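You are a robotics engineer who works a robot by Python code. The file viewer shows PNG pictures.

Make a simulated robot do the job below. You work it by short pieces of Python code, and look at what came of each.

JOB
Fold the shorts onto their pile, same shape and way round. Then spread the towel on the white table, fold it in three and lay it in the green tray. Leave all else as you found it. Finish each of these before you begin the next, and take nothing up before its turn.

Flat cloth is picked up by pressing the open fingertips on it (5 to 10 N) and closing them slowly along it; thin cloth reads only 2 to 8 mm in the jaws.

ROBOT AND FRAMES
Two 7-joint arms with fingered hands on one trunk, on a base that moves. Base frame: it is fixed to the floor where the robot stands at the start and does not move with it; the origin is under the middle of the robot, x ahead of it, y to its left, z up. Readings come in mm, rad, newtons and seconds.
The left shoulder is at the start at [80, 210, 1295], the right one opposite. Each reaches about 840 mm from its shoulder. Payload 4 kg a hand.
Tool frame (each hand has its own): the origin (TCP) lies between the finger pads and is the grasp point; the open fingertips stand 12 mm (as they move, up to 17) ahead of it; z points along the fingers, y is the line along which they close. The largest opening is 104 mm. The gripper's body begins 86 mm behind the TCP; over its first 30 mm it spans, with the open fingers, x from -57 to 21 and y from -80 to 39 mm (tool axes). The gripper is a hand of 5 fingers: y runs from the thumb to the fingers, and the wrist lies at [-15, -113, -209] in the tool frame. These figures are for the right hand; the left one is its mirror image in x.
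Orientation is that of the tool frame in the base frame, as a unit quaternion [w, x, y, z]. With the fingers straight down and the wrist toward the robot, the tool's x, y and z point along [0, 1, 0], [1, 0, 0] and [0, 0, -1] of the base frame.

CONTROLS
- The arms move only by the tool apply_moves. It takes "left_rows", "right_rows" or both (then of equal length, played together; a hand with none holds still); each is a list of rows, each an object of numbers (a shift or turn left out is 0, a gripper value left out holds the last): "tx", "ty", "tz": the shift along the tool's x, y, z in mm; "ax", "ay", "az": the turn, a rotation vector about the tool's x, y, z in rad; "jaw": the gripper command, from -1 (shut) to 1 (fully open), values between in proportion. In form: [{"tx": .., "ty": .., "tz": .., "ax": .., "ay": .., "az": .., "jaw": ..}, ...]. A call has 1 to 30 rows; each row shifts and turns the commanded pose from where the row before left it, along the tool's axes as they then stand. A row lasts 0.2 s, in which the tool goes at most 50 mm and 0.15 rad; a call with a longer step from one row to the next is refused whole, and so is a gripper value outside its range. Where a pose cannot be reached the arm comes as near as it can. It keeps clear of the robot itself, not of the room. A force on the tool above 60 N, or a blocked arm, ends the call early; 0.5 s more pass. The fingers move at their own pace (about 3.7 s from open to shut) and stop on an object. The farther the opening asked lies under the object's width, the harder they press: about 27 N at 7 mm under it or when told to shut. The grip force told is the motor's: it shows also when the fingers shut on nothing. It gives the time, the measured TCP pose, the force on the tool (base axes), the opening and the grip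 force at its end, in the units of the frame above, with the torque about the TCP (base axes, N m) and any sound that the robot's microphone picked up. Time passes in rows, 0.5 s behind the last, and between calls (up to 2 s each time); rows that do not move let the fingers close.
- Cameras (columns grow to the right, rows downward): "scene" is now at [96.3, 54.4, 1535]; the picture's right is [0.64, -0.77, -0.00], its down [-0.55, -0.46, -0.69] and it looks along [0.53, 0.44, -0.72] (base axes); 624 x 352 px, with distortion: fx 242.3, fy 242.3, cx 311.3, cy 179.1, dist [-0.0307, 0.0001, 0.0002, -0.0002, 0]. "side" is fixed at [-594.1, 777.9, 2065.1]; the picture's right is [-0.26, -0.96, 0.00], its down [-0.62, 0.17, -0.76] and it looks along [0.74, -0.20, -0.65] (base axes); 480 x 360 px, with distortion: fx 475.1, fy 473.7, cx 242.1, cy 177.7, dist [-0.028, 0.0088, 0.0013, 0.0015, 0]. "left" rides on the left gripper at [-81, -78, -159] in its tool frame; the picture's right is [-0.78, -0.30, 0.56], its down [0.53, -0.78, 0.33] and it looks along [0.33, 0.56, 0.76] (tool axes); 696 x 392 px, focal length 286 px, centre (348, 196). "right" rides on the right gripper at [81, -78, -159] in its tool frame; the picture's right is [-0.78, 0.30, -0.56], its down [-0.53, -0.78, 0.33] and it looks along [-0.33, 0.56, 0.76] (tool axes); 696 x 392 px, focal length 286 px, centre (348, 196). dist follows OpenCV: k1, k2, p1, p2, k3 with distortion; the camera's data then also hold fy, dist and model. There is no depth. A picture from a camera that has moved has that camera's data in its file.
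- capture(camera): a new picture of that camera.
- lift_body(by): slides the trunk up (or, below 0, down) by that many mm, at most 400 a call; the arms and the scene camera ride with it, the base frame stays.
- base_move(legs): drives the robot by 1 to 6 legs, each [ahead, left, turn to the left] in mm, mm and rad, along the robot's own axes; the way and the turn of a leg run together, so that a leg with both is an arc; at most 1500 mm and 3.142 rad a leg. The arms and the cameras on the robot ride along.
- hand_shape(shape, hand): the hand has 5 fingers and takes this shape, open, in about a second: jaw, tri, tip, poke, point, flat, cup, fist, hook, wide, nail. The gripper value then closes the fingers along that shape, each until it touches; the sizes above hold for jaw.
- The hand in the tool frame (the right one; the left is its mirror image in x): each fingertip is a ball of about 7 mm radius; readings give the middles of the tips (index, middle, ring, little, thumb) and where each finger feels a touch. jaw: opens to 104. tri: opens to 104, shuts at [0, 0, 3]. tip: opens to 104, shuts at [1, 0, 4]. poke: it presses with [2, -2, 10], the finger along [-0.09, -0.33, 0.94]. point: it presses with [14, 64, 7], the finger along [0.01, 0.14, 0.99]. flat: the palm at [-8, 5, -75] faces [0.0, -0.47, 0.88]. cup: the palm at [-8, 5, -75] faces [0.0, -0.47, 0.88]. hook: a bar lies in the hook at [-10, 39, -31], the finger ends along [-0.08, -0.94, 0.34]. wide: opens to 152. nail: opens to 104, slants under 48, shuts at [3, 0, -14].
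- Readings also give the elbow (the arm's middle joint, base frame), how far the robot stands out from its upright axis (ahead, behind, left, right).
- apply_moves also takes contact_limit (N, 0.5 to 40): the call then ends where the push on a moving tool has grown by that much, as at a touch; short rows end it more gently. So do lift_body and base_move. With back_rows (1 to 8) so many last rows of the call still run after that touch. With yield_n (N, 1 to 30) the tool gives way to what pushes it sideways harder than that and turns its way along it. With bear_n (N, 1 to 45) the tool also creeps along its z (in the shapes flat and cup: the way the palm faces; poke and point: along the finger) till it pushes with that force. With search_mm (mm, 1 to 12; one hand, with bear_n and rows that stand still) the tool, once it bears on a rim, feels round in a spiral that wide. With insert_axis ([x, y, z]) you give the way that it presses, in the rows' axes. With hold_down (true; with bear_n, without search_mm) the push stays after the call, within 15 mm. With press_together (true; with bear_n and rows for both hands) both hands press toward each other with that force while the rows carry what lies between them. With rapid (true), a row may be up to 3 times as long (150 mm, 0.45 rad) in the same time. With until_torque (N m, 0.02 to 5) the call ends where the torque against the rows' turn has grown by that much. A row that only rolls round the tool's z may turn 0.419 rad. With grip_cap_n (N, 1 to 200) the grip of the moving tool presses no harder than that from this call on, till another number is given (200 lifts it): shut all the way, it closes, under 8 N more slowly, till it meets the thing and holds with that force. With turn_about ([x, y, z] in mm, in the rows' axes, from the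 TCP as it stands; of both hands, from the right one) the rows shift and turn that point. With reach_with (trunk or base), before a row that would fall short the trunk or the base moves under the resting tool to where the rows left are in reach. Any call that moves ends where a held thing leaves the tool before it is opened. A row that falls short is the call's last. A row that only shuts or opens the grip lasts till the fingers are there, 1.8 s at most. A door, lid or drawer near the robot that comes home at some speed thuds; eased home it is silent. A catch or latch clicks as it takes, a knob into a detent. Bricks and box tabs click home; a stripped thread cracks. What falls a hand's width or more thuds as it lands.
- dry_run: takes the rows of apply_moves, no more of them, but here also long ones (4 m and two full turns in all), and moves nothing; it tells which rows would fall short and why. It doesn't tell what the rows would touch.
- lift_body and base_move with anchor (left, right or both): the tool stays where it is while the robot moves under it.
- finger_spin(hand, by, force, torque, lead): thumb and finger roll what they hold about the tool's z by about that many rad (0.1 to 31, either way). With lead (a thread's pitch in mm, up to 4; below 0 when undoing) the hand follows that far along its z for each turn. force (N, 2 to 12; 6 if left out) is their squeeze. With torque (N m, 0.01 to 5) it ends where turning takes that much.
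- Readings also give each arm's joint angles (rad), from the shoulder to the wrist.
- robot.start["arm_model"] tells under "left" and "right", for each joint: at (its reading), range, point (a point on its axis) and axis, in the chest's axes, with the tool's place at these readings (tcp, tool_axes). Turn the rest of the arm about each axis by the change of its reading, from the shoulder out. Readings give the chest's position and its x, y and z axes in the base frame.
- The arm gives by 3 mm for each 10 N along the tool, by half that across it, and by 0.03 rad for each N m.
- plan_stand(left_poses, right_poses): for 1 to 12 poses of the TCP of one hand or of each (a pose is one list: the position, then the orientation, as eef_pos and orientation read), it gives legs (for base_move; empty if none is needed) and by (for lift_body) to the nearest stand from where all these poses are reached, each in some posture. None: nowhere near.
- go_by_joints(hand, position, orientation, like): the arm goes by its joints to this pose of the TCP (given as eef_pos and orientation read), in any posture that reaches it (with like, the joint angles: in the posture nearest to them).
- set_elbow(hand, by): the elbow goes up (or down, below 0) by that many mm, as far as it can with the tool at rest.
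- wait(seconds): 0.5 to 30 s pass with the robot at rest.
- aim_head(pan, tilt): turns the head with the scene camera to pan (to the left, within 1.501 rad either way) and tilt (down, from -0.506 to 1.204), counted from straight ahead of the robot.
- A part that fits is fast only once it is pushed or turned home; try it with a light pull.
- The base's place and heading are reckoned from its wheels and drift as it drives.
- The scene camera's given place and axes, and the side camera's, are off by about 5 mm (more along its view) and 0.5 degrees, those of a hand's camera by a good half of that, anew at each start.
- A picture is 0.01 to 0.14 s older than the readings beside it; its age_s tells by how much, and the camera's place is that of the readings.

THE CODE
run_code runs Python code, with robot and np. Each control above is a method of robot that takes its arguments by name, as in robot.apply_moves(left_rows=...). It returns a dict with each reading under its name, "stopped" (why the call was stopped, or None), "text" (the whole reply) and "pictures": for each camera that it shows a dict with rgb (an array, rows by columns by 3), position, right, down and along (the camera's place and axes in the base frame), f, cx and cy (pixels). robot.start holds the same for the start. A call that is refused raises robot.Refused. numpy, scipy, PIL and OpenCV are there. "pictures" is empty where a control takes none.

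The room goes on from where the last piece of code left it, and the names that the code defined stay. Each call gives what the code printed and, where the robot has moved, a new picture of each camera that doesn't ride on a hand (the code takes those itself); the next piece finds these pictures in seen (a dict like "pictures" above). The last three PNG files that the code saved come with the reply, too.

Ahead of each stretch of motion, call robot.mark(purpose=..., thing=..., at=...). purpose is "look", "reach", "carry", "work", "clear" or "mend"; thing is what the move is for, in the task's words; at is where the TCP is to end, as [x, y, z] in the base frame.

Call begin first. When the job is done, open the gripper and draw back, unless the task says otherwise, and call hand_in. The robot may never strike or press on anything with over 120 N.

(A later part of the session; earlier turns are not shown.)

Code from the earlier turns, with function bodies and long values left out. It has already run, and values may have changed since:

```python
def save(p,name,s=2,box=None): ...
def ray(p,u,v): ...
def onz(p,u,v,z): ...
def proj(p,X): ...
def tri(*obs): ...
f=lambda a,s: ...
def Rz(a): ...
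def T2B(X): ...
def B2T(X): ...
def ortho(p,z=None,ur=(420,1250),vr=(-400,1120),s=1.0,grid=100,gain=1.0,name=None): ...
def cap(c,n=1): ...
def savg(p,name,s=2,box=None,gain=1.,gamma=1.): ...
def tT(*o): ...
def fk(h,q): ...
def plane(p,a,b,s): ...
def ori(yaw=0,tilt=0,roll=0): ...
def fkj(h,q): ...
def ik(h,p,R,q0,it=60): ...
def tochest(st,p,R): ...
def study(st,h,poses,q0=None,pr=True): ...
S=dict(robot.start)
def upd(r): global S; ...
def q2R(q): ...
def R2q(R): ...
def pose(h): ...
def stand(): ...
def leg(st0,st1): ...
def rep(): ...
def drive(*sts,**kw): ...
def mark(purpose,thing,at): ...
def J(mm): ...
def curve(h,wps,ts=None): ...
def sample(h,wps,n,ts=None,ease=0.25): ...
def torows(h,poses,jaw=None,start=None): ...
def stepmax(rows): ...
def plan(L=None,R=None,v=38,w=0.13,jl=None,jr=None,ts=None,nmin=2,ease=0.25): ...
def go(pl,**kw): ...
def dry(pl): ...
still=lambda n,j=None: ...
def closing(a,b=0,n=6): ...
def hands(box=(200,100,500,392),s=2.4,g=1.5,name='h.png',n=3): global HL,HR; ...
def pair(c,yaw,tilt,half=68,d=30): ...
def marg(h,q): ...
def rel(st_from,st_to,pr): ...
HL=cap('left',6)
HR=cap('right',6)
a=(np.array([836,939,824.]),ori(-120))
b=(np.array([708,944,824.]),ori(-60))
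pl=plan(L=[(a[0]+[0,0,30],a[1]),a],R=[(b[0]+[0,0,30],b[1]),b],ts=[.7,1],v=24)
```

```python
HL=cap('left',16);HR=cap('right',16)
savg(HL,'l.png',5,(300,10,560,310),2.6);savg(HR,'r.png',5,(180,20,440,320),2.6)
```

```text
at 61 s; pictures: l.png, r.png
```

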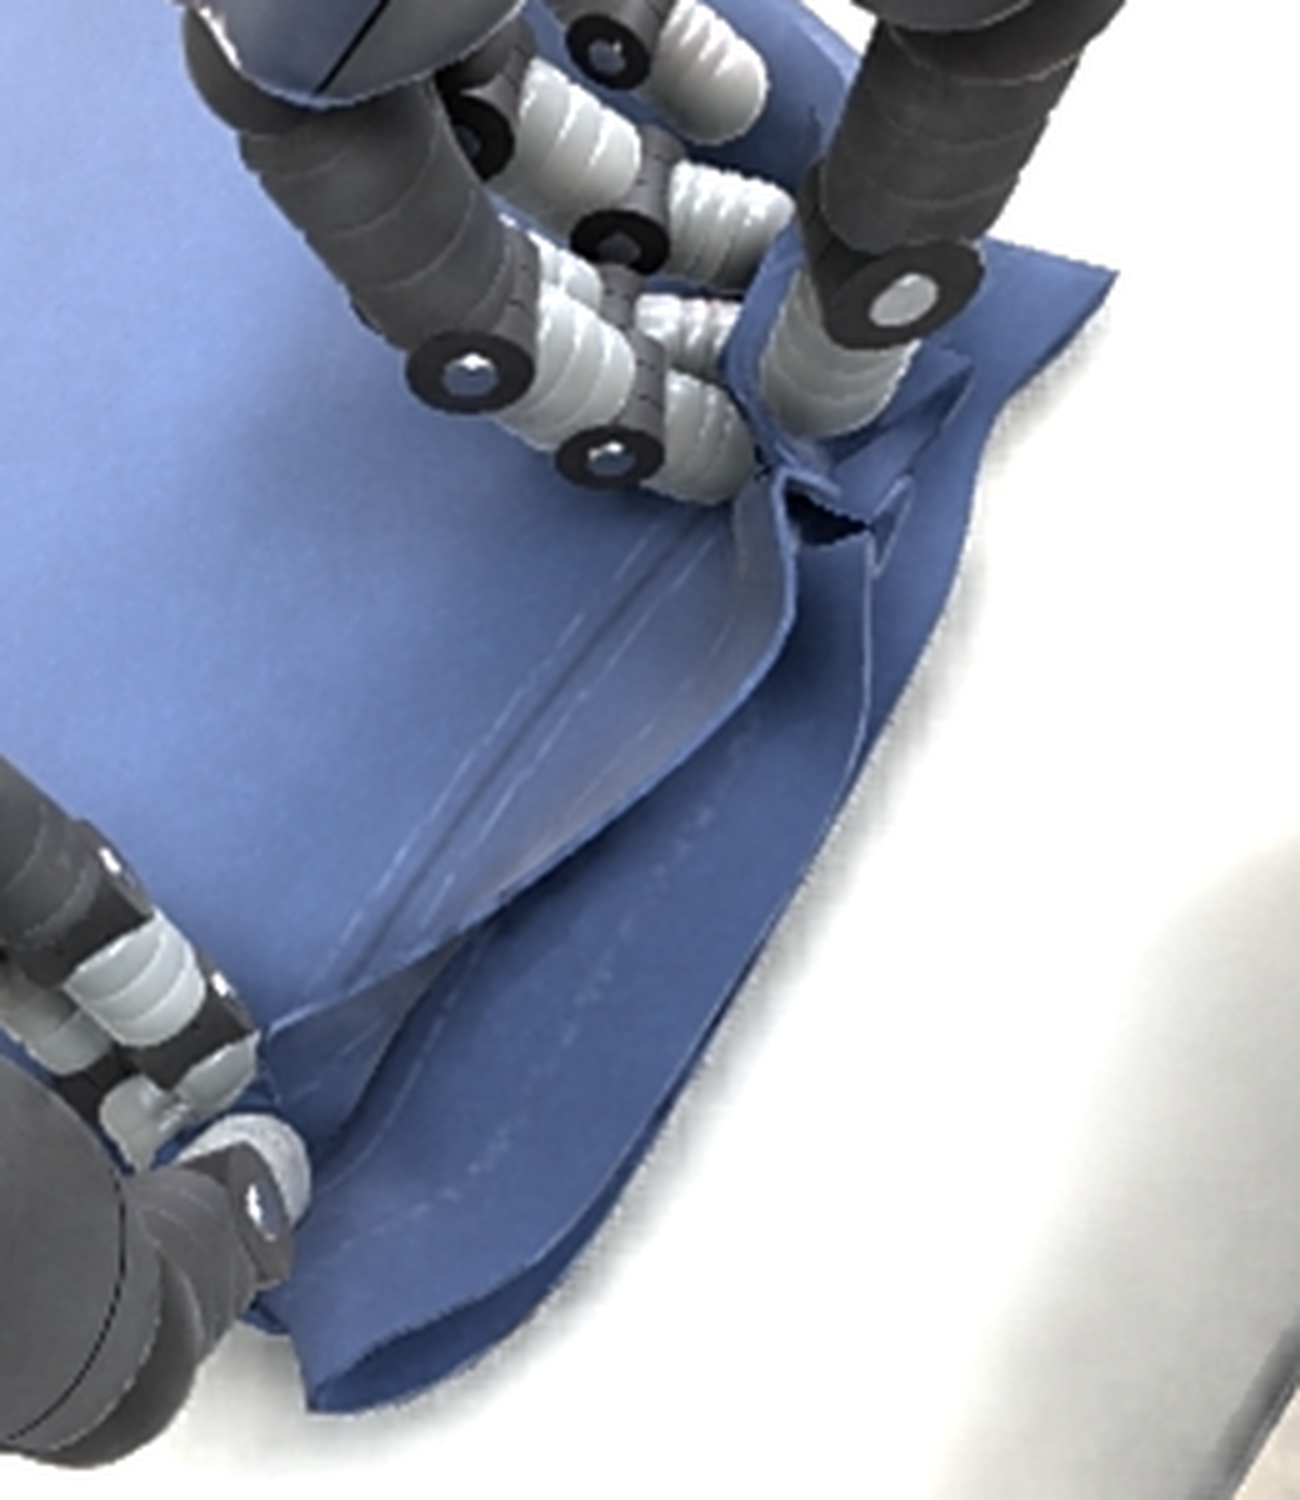

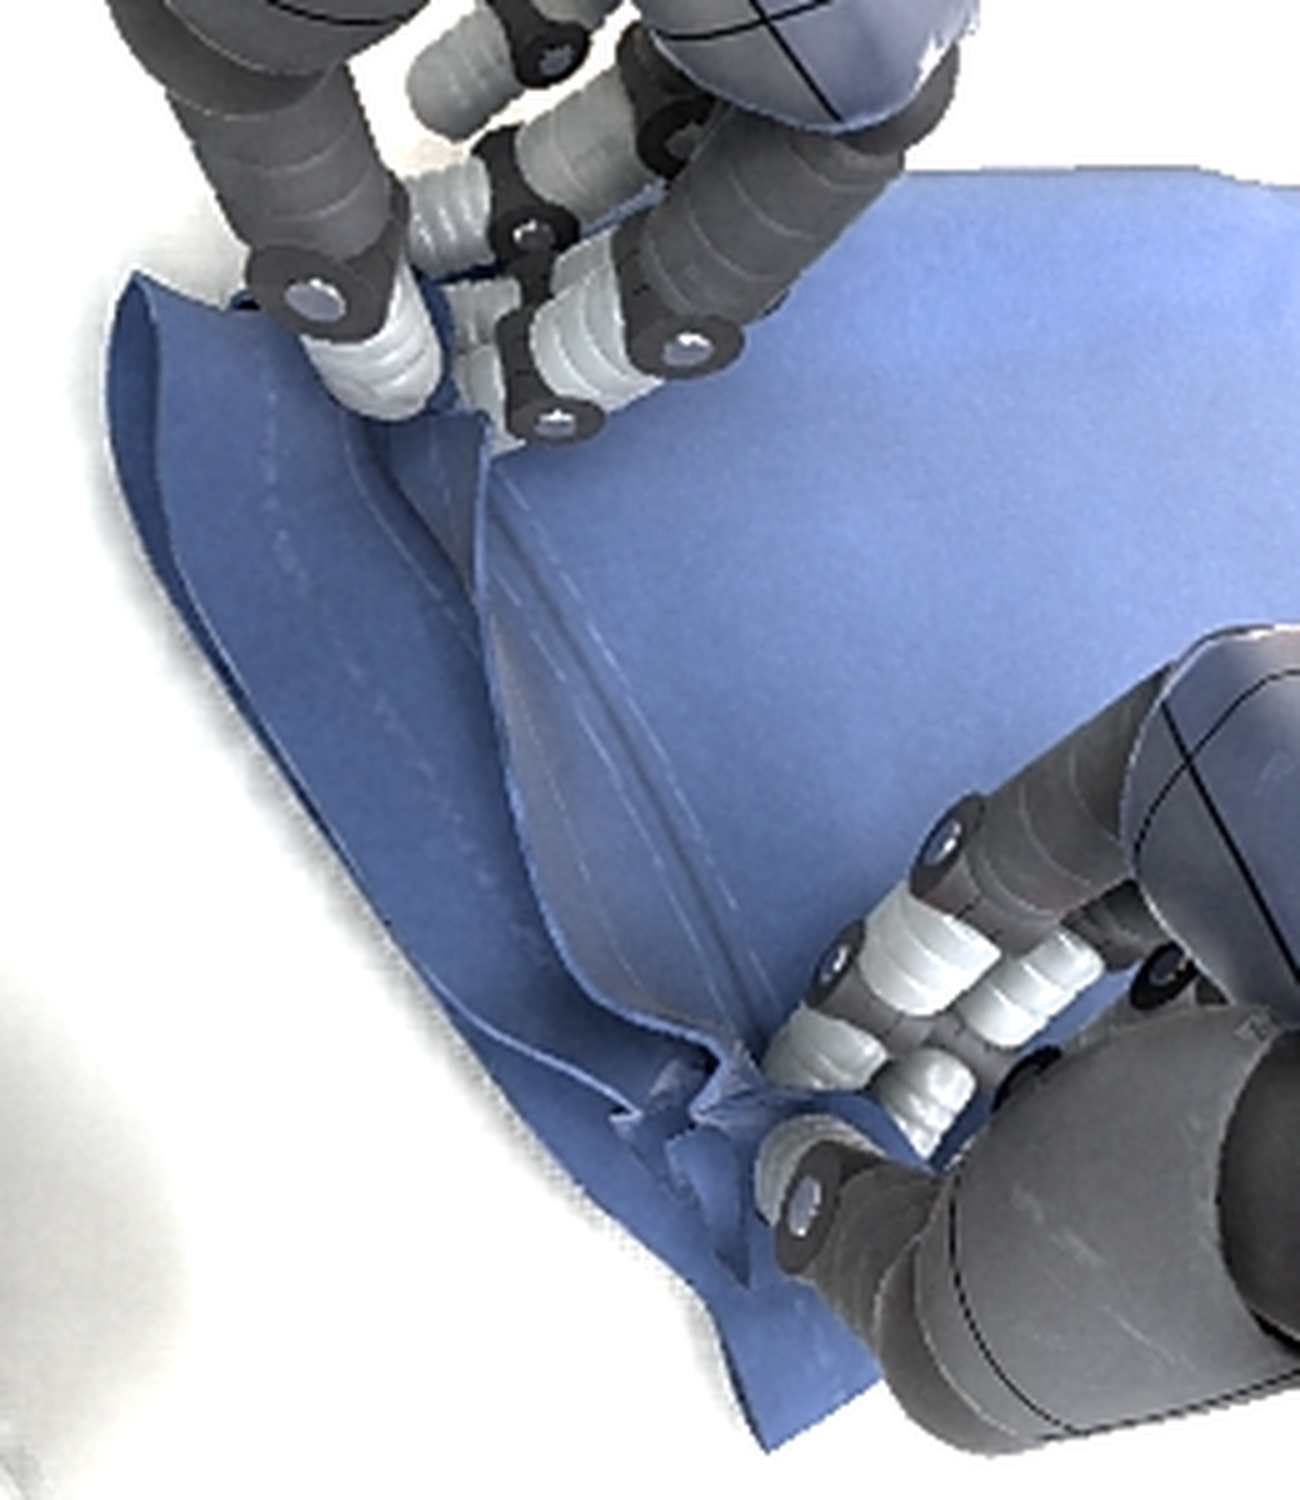

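```python
mark('carry','shorts',(836,930,858))
pl=plan(L=[(pose('left')[0]+[0,-6,42],ori(-120))],R=[(pose('right')[0]+[0,-6,42],ori(-60))],v=10)
r=go(pl); rep()
HL=cap('left',8);HR=cap('right',8)
savg(HL,'l.png',3.2,(260,0,640,392),2.2);savg(HR,'r.png',3.2,(80,0,460,392),2.2)
```

```text
t 62.3 stopped None stand [ 284.5 1051.3  -33.1 1295.6]
left [835.1 932.9 852. ] z [ 0.    0.01 -1.  ] y [-0.5  -0.87 -0.01] F [-2.8 -0.1 -1.1] open 0.3 grip 27.3 elb [ 647. 1184. 1058.] q [ 0.52  0.71 -0.62  0.91  1.02 -1.52 -1.57]
right [708.5 937.4 851.9] z [-0.01  0.01 -1.  ] y [ 0.5  -0.87 -0.01] F [ 1.8  0.6 -2.1] open 2.7 grip 27.0 elb [ 418.  823. 1059.] q [-0.6   0.7  -0.86  1.01 -0.12 -1.65  1.75]
at 62 s; pictures: scene, side, l.png, r.png
```

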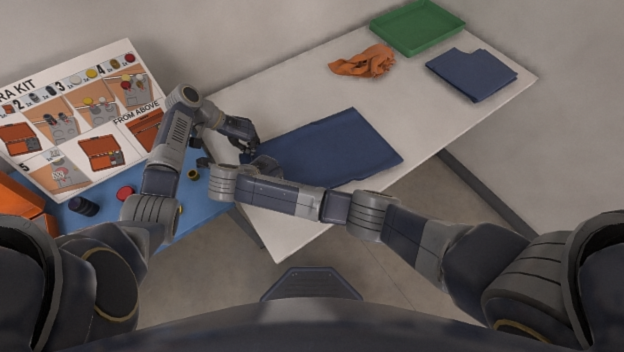

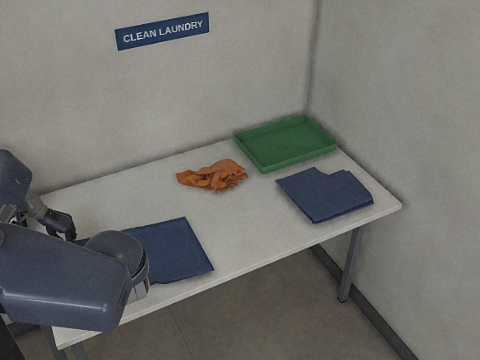

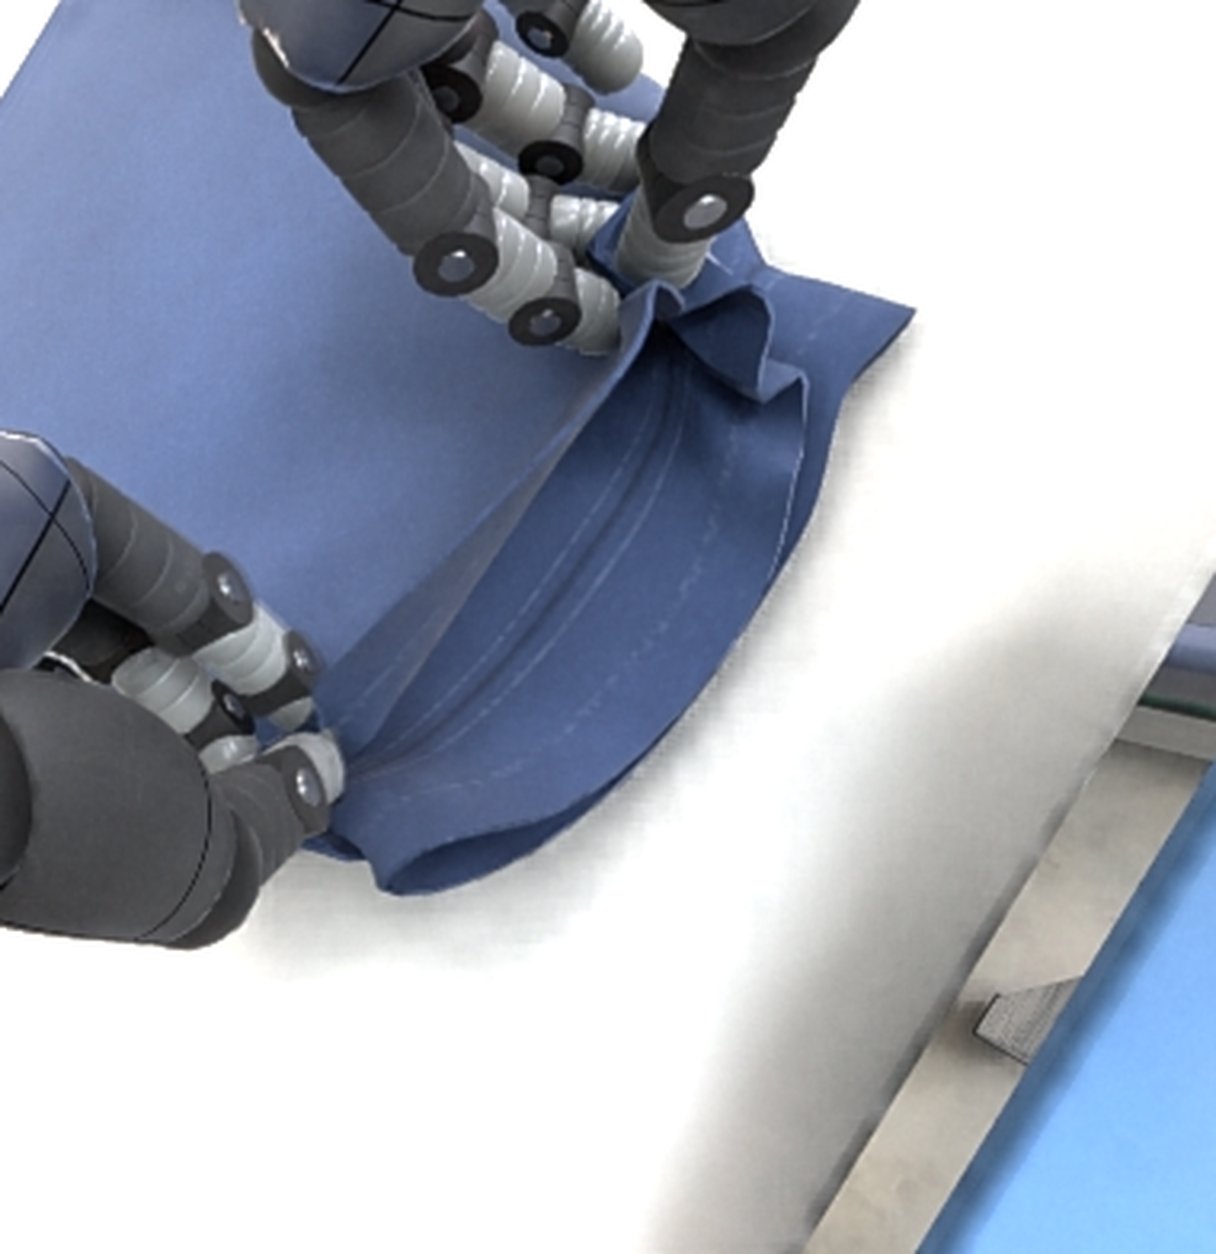

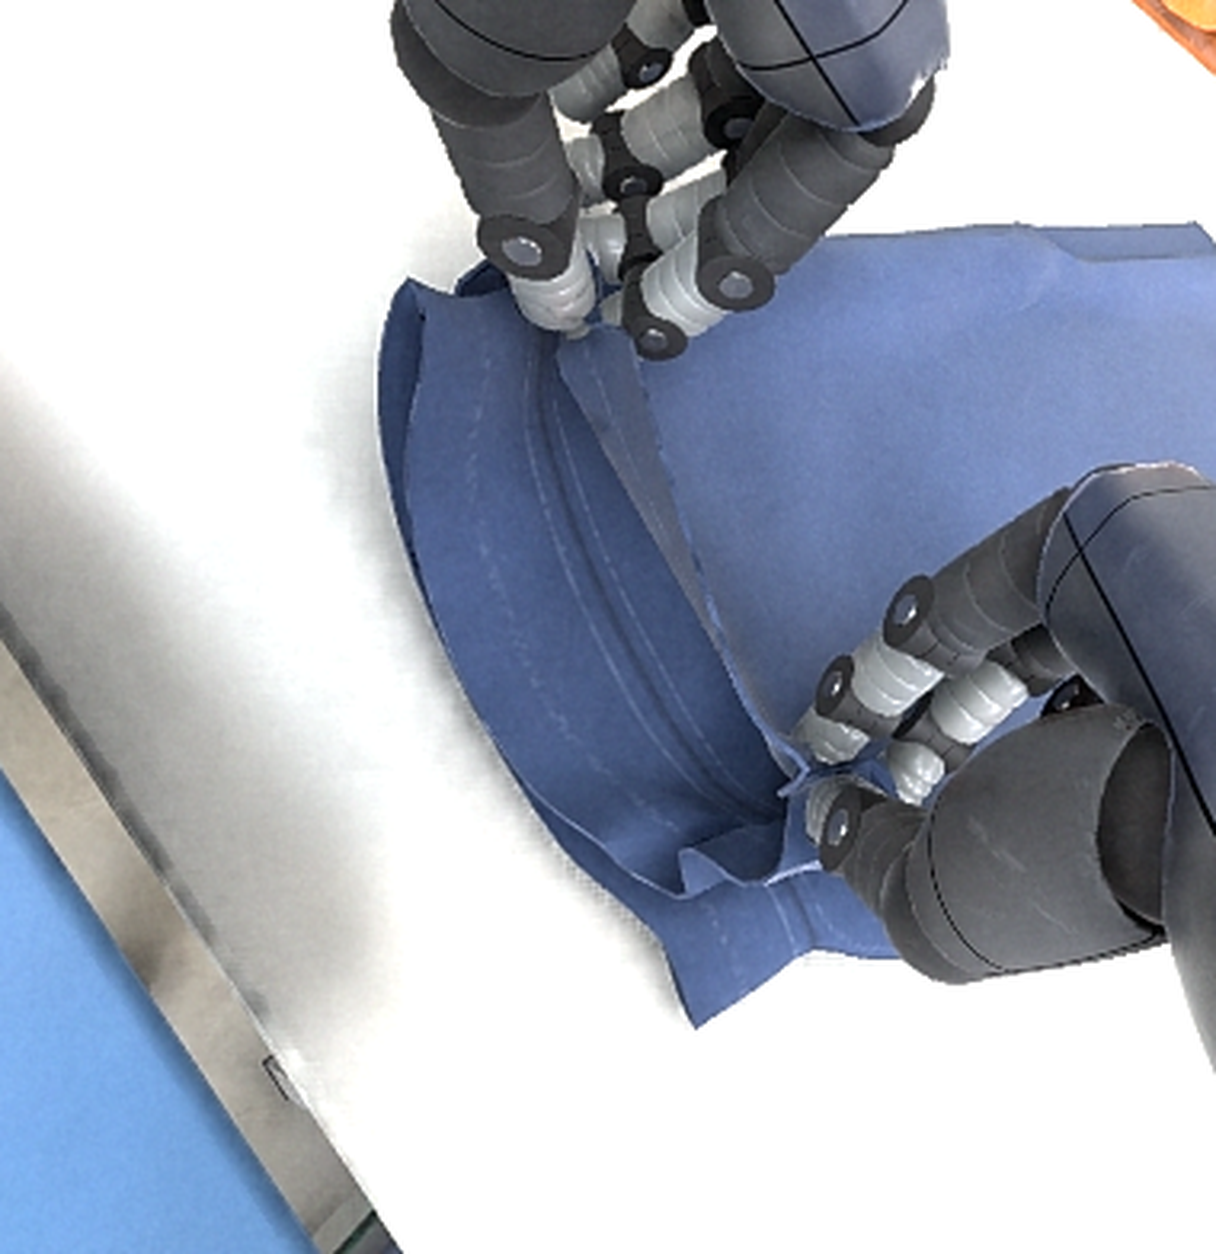

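```python
def z2(a,s,box): return ((a[0]+.5)/s-.5+box[0],(a[1]+.5)/s-.5+box[1])
for n,a,b in[('bot corner',(915,310),(697,1028)),('bot kink',(848,390),(660,945)),('seam corner',(770,266),(808,952)),('centre loop',(385,890),(408,278)),('P2 kink',(806,378),(685,897)),('P2 kink2',(762,400),(682,850)),('edge cross',(765,600),(530,800))]:
    print(n,tT((HL,*z2(a,3.2,(260,0))),(HR,*z2(b,3.2,(80,0)))))
print(S['left_fingertips'],S['right_fingertips'])
```

```text
bot corner (array([683., 976., 818.]), [0.5, 0.5])
bot kink (array([701., 972., 815.]), [0.6, 0.6])
seam corner (array([679., 944., 818.]), [1.1, 1.1])
centre loop (array([837., 963., 857.]), [0.0, 0.0])
P2 kink (array([709., 969., 831.]), [0.2, 0.2])
P2 kink2 (array([718., 966., 835.]), [0.5, 0.5])
edge cross (array([743., 973., 792.]), [0.3, 0.3])
[[-9.5, 12.2, 6.1], [10.7, 5.4, 1.8], [27.2, 1.6, -0.6], [43.0, 3.8, -11.7], [-4.2, 0.9, -0.7]] [[7.8, 9.9, 4.2], [-12.2, 8.4, 4.1], [-28.1, 3.3, 1.6], [-43.1, 4.0, -11.5], [-0.1, -3.3, -0.2]]
at 62 s; pictures: none, as the robot has not moved
```

```python
Rs=ori(-55,24)
def tcp_for_thumb(xy,R,op,zb=803.0):
    t=R@np.array([0,-(op/2+7),2.5]); return np.array([xy[0]-t[0],xy[1]-t[1],zb+7-t[2]])
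pre=tcp_for_thumb((668,1001),Rs,76,806); fin=tcp_for_thumb((704,950),Rs,76,802.5); print(pre,fin)
pl=plan(R=[((702,942,836),ori(-60,4)),(pre+[0,0,24],ori(-57,16)),(pre,Rs),(fin,Rs)],v=20); dry(pl)
mark('mend','shorts',pre)
r=go(plan(R=[((702,942,836),ori(-60,3))],v=10,jr=lambda n:[None]*(n-1)+[40]));
r=go(plan(R=[(pre*.5+np.array([702,942,836])*.5+[0,0,22],ori(-57,14)),(pre+[0,0,10],Rs)],v=16,jr=76,nmin=6)); rep()
HL=cap('left',8);HR=cap('right',8)
savg(HL,'l.png',3.2,(260,0,696,392),2.2);savg(HR,'r.png',3.2,(80,0,460,392),2.2)
```

```text
[690.99623028 968.15797957 833.58701258] [726.99623028 917.15797957 830.08701258]
12 rows every row is in reach
right fingertips at the last pose, as now bent (base frame): [[527.0, 1050.0, 830.0], [513.0, 1036.0, 830.0], [498.0, 1029.0, 830.0], [484.0, 1020.0, 843.0], [513.0, 1052.0, 829.0]]
t 65.6 stopped None stand [ 284.6 1051.3  -33.1 1295.6]
left [835.1 932.6 852.1] z [ 0.    0.01 -1.  ] y [-0.5  -0.87 -0.01] F [-0.4 -0.  -0.8] open 0.0 grip 26.8 elb [ 648. 1184. 1058.] q [ 0.51  0.71 -0.62  0.91  1.02 -1.52 -1.57]
right [690.9 968.6 843. ] z [ 0.24 -0.34 -0.91] y [ 0.52 -0.75  0.41] F [0.1 1.9 0. ] open 73.6 grip 0.1 elb [ 413.  867. 1058.] q [-0.85  0.69 -1.02  0.82 -0.38 -1.74  2.01]
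at 66 s; pictures: scene, side, l.png, r.png
```

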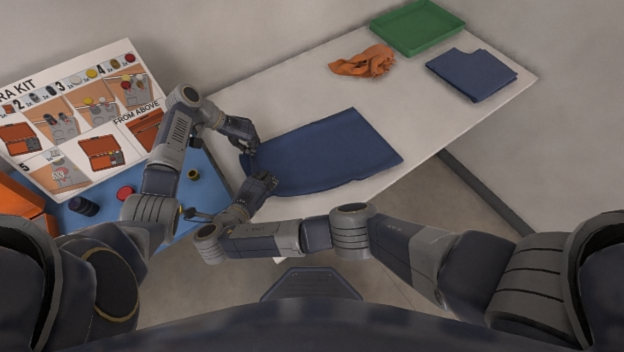

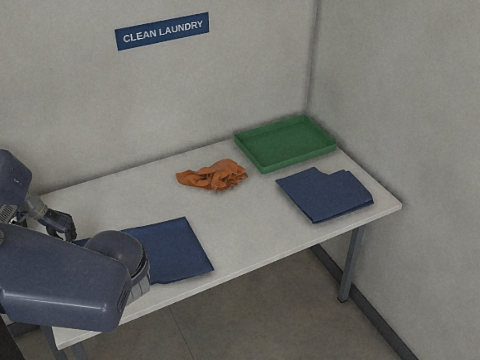

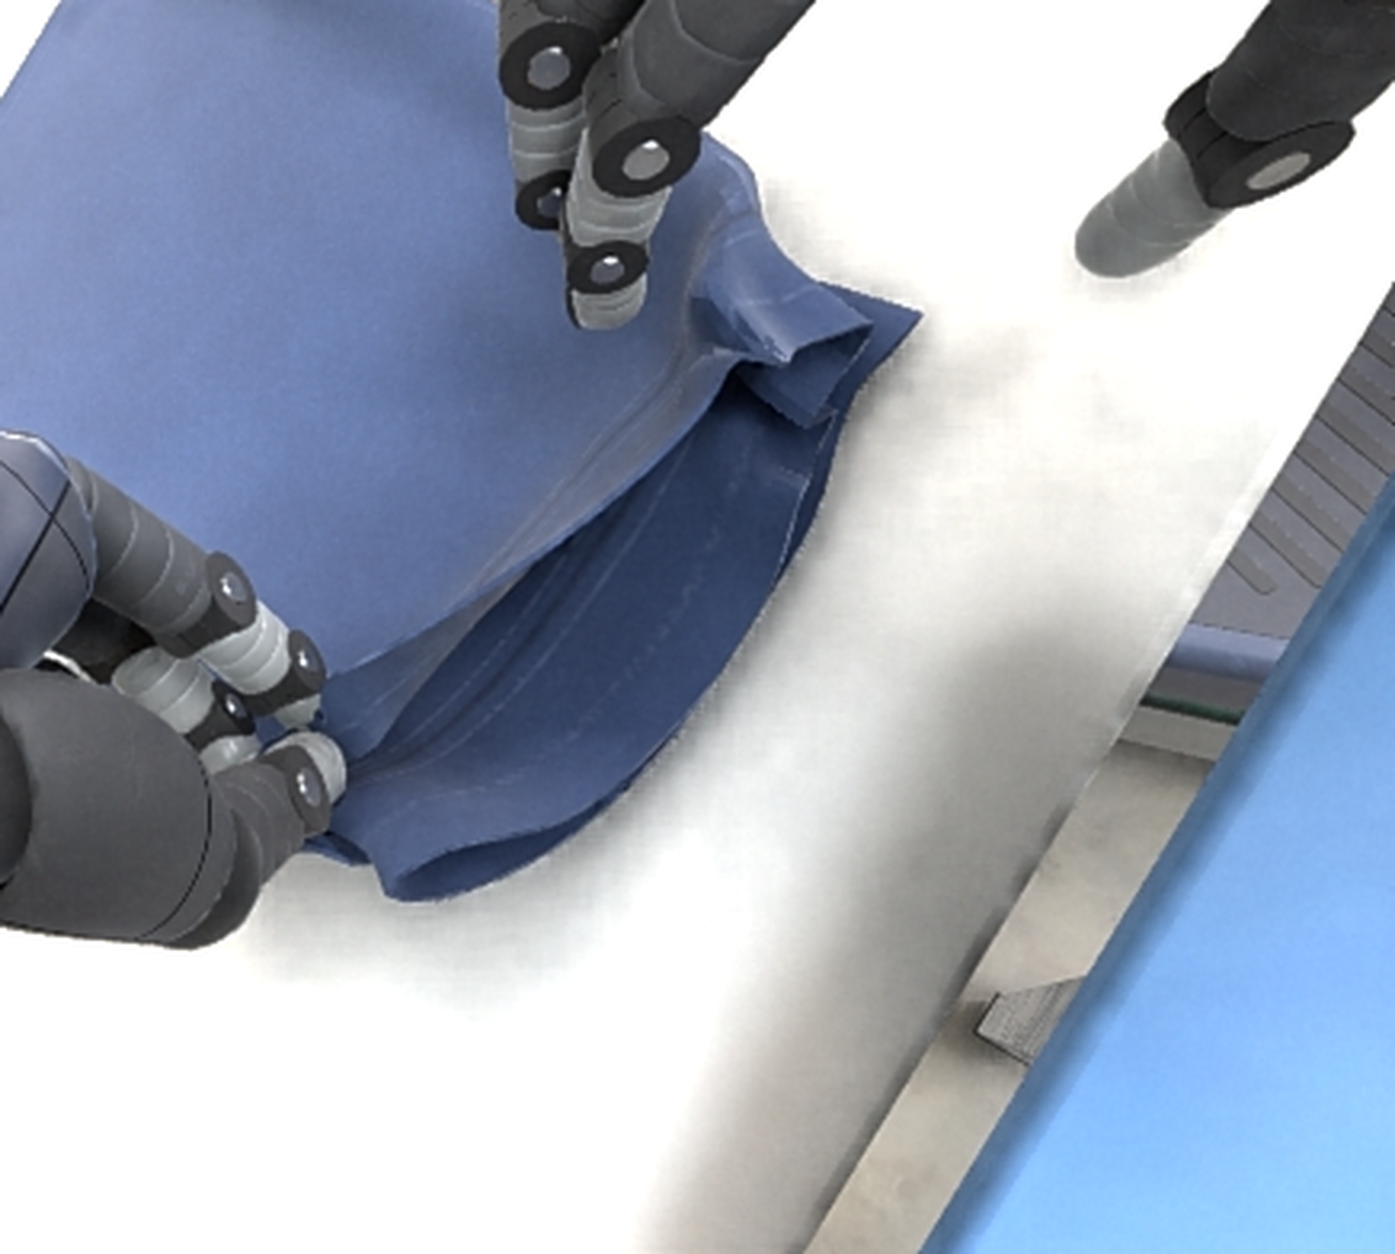

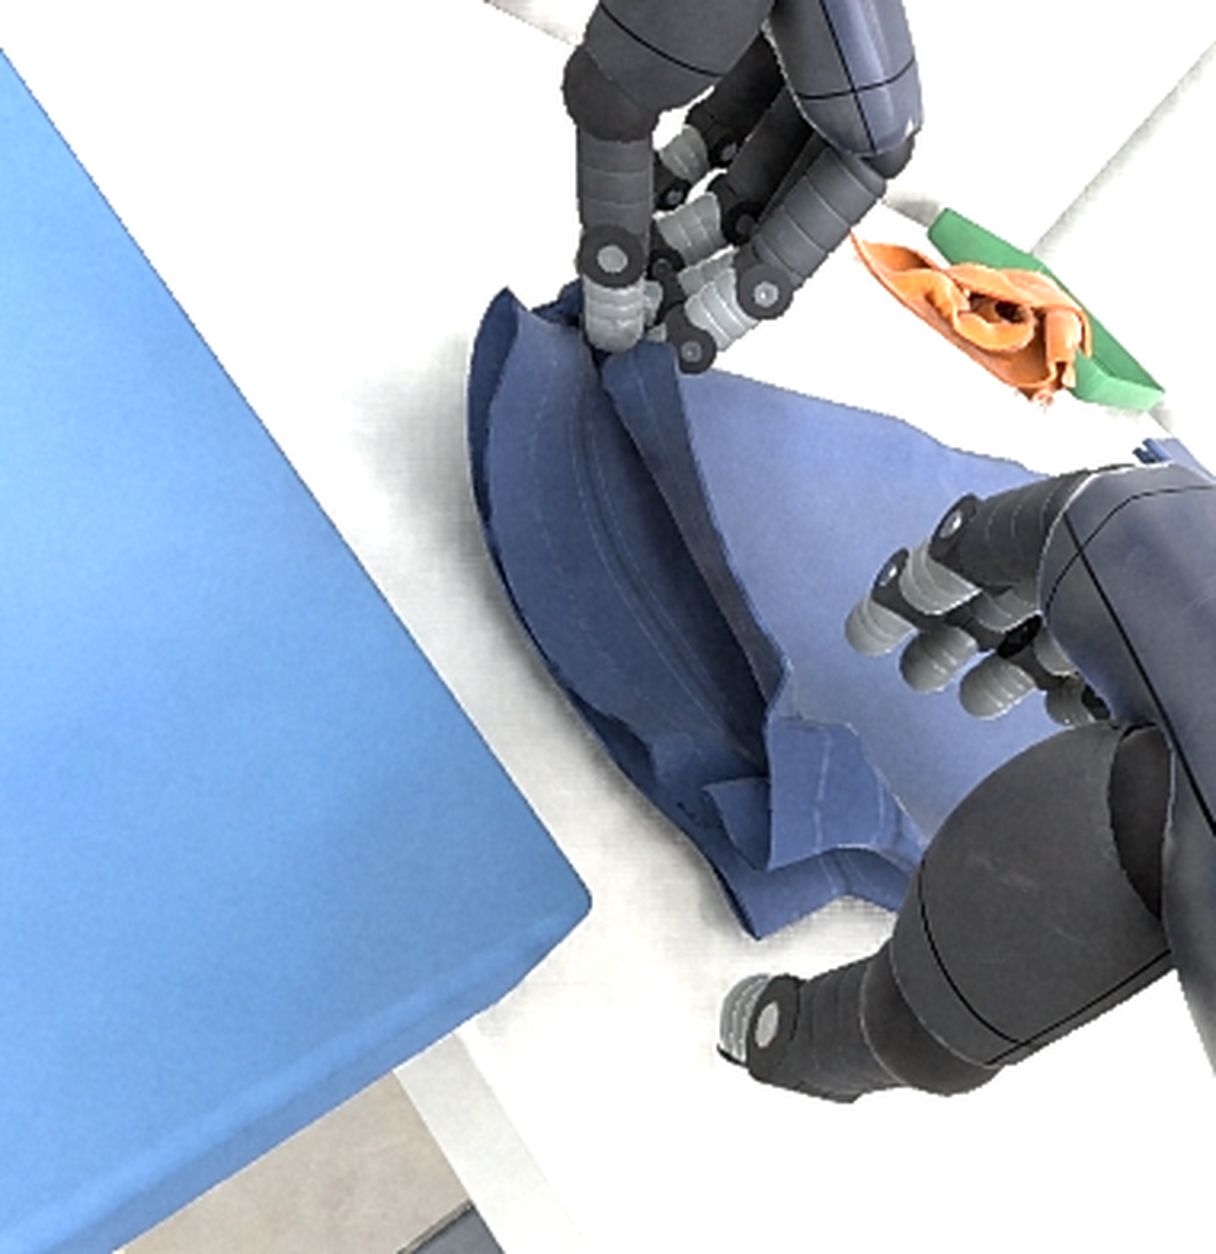

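```python
print('top corner',tT((HL,*z2((872,322),3.2,(260,0))),(HR,*z2((770,868),3.2,(80,0)))),'bot',tT((HL,*z2((921,314),3.2,(260,0))),(HR,*z2((758,938),3.2,(80,0)))),S['right_fingertips'])
pre=tcp_for_thumb((672,995),Rs,74,802); fin=tcp_for_thumb((704,950),Rs,74,802)
r=go(plan(R=[(pre,Rs),(fin,Rs)],v=9)); rep()
HL=cap('left',8);HR=cap('right',8)
savg(HL,'l.png',3.2,(260,0,696,392),2.2);savg(HR,'r.png',3.2,(80,0,460,392),2.2)
```

```text
top corner (array([689., 971., 818.]), [1.4, 1.4]) bot (array([679., 975., 808.]), [1.5, 1.5]) [[5.7, 45.1, 3.0], [-10.9, 45.4, 5.0], [-26.5, 45.1, -0.1], [-42.1, 46.0, -14.2], [0.2, -45.5, 3.1]]
t 68.5 stopped None stand [ 284.6 1051.3  -33.1 1295.7]
left [834.9 932.8 852.2] z [ 0.    0.01 -1.  ] y [-0.5  -0.87 -0.01] F [-0.1  0.6 -1.4] open 0.0 grip 27.1 elb [ 648. 1184. 1058.] q [ 0.51  0.71 -0.62  0.91  1.02 -1.52 -1.57]
right [725.8 919.  830.5] z [ 0.23 -0.33 -0.92] y [ 0.53 -0.75  0.4 ] F [-1.4  3.4  4.1] open 75.9 grip 0.0 elb [ 420.  841. 1060.] q [-0.71  0.7  -1.06  0.78 -0.38 -1.6   1.97]
at 68 s; pictures: scene, side, l.png, r.png
```

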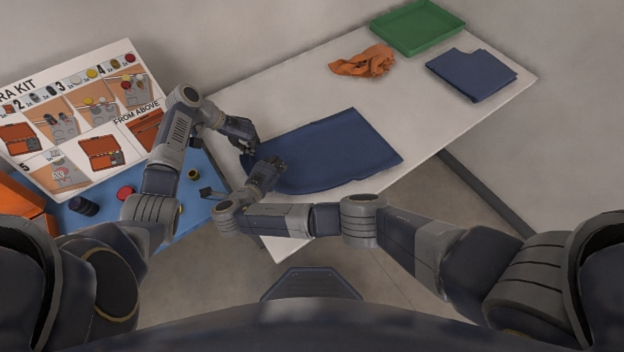

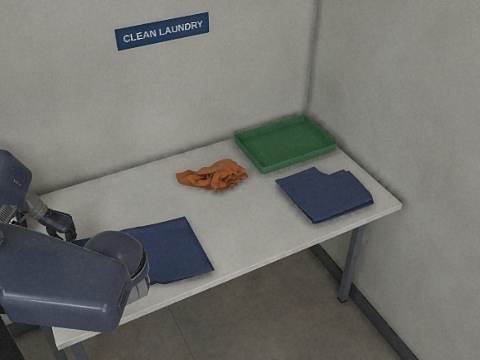

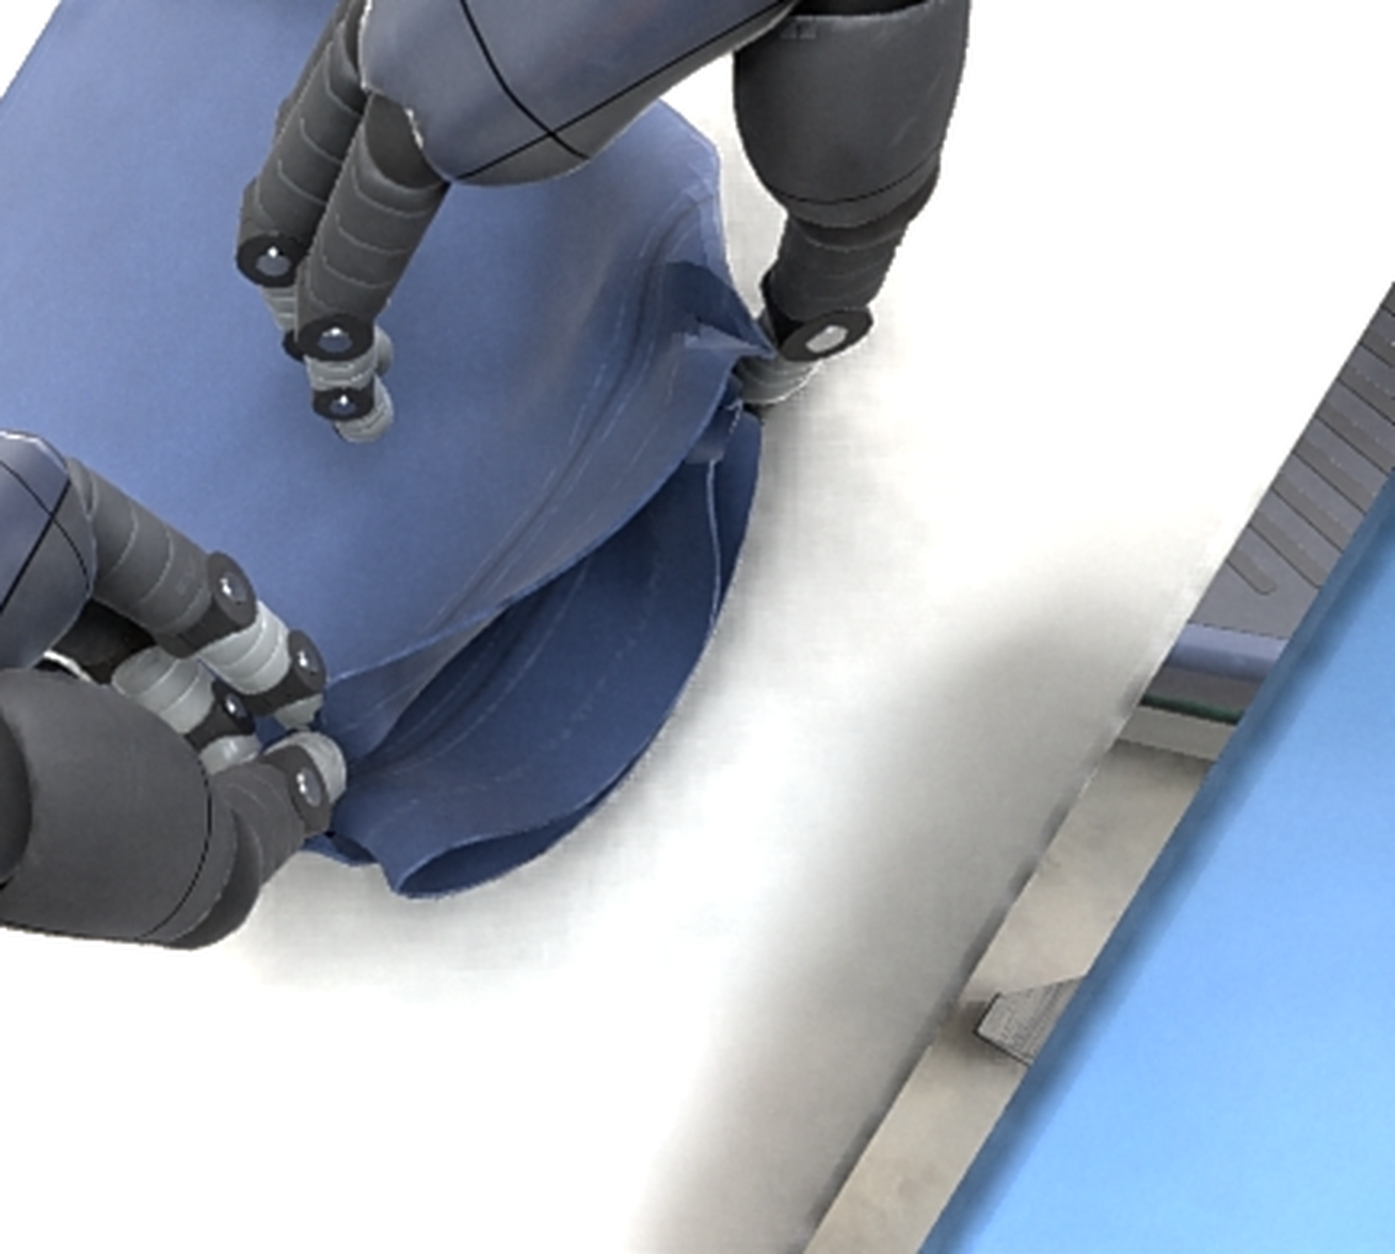

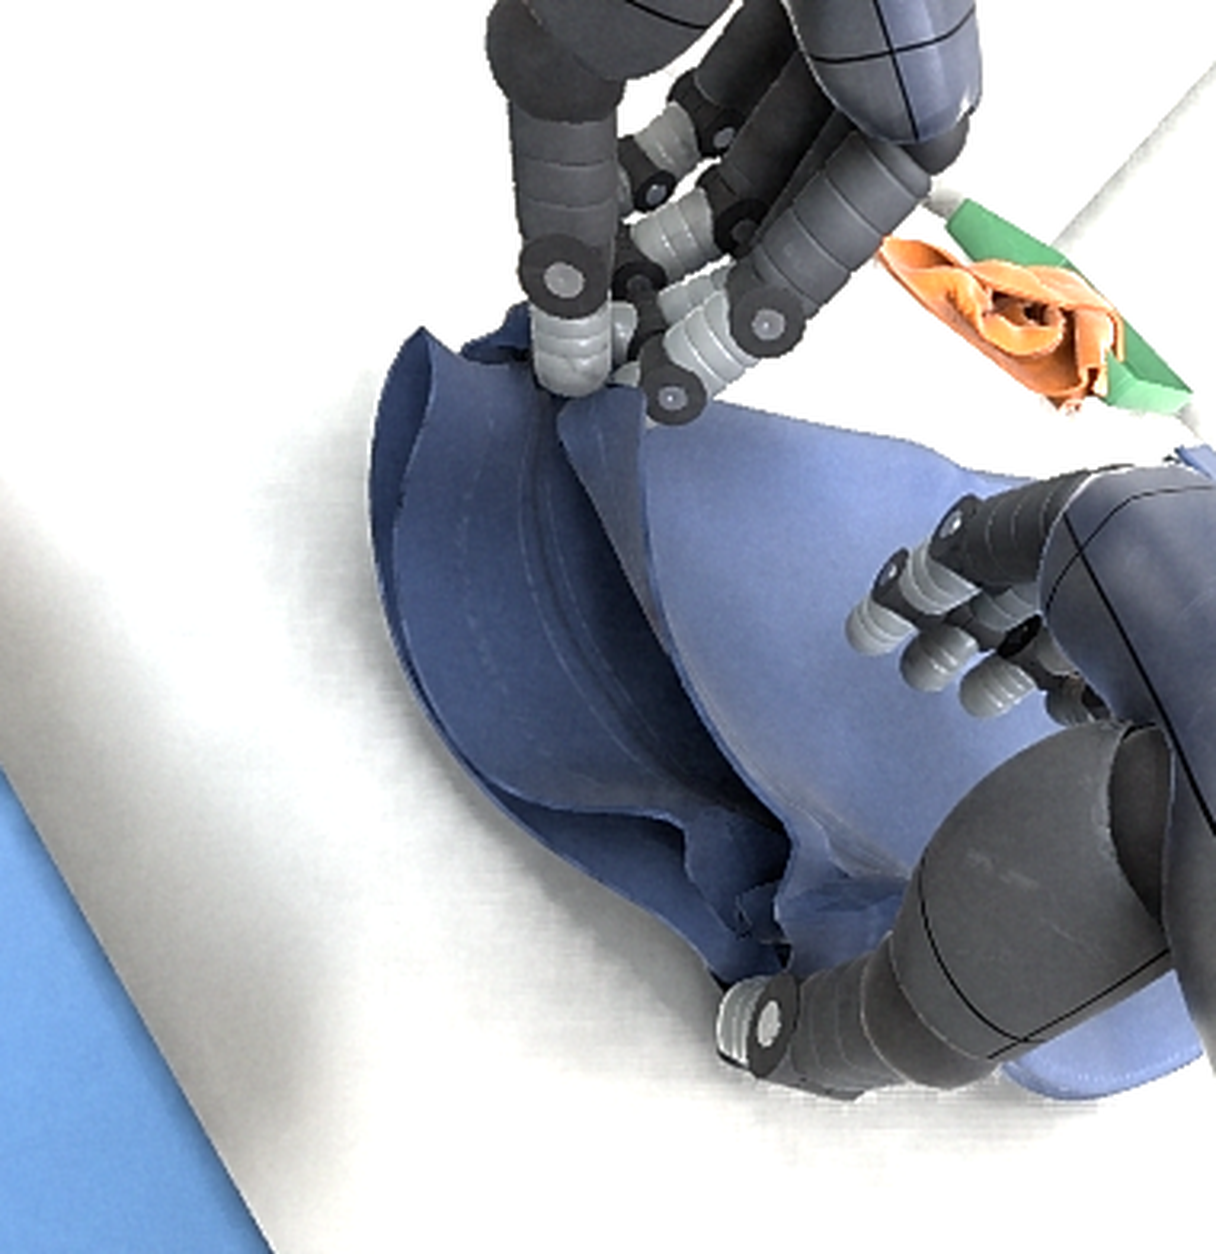

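```python
pre=tcp_for_thumb((685,1000),Rs,74,808)
mark('mend','shorts',pre)
r=go(plan(L=[((838,918,905),ori(-120))],R=[(pre,Rs)],v=10)); rep()
HL=cap('left',8);HR=cap('right',8)
savg(HL,'l.png',3.2,(260,0,696,392),2.2);savg(HR,'r.png',3.2,(80,0,460,392),2.2)
```

```text
t 70.4 stopped None stand [ 284.6 1051.3  -33.1 1295.7]
left [838.5 917.6 905.3] z [ 0.01 -0.   -1.  ] y [-0.5  -0.87 -0.  ] F [-3.3  0.8 -1.5] open 0.0 grip 26.9 elb [ 660. 1179. 1068.] q [ 0.49  0.77 -0.59  1.    1.04 -1.61 -1.47]
right [708.  967.2 833. ] z [ 0.23 -0.33 -0.91] y [ 0.53 -0.75  0.4 ] F [-0.5  0.8 -0.3] open 76.0 grip 0.1 elb [ 422.  876. 1066.] q [-0.89  0.74 -1.02  0.7  -0.33 -1.66  2.03]
at 70 s; pictures: scene, side, l.png, r.png
```

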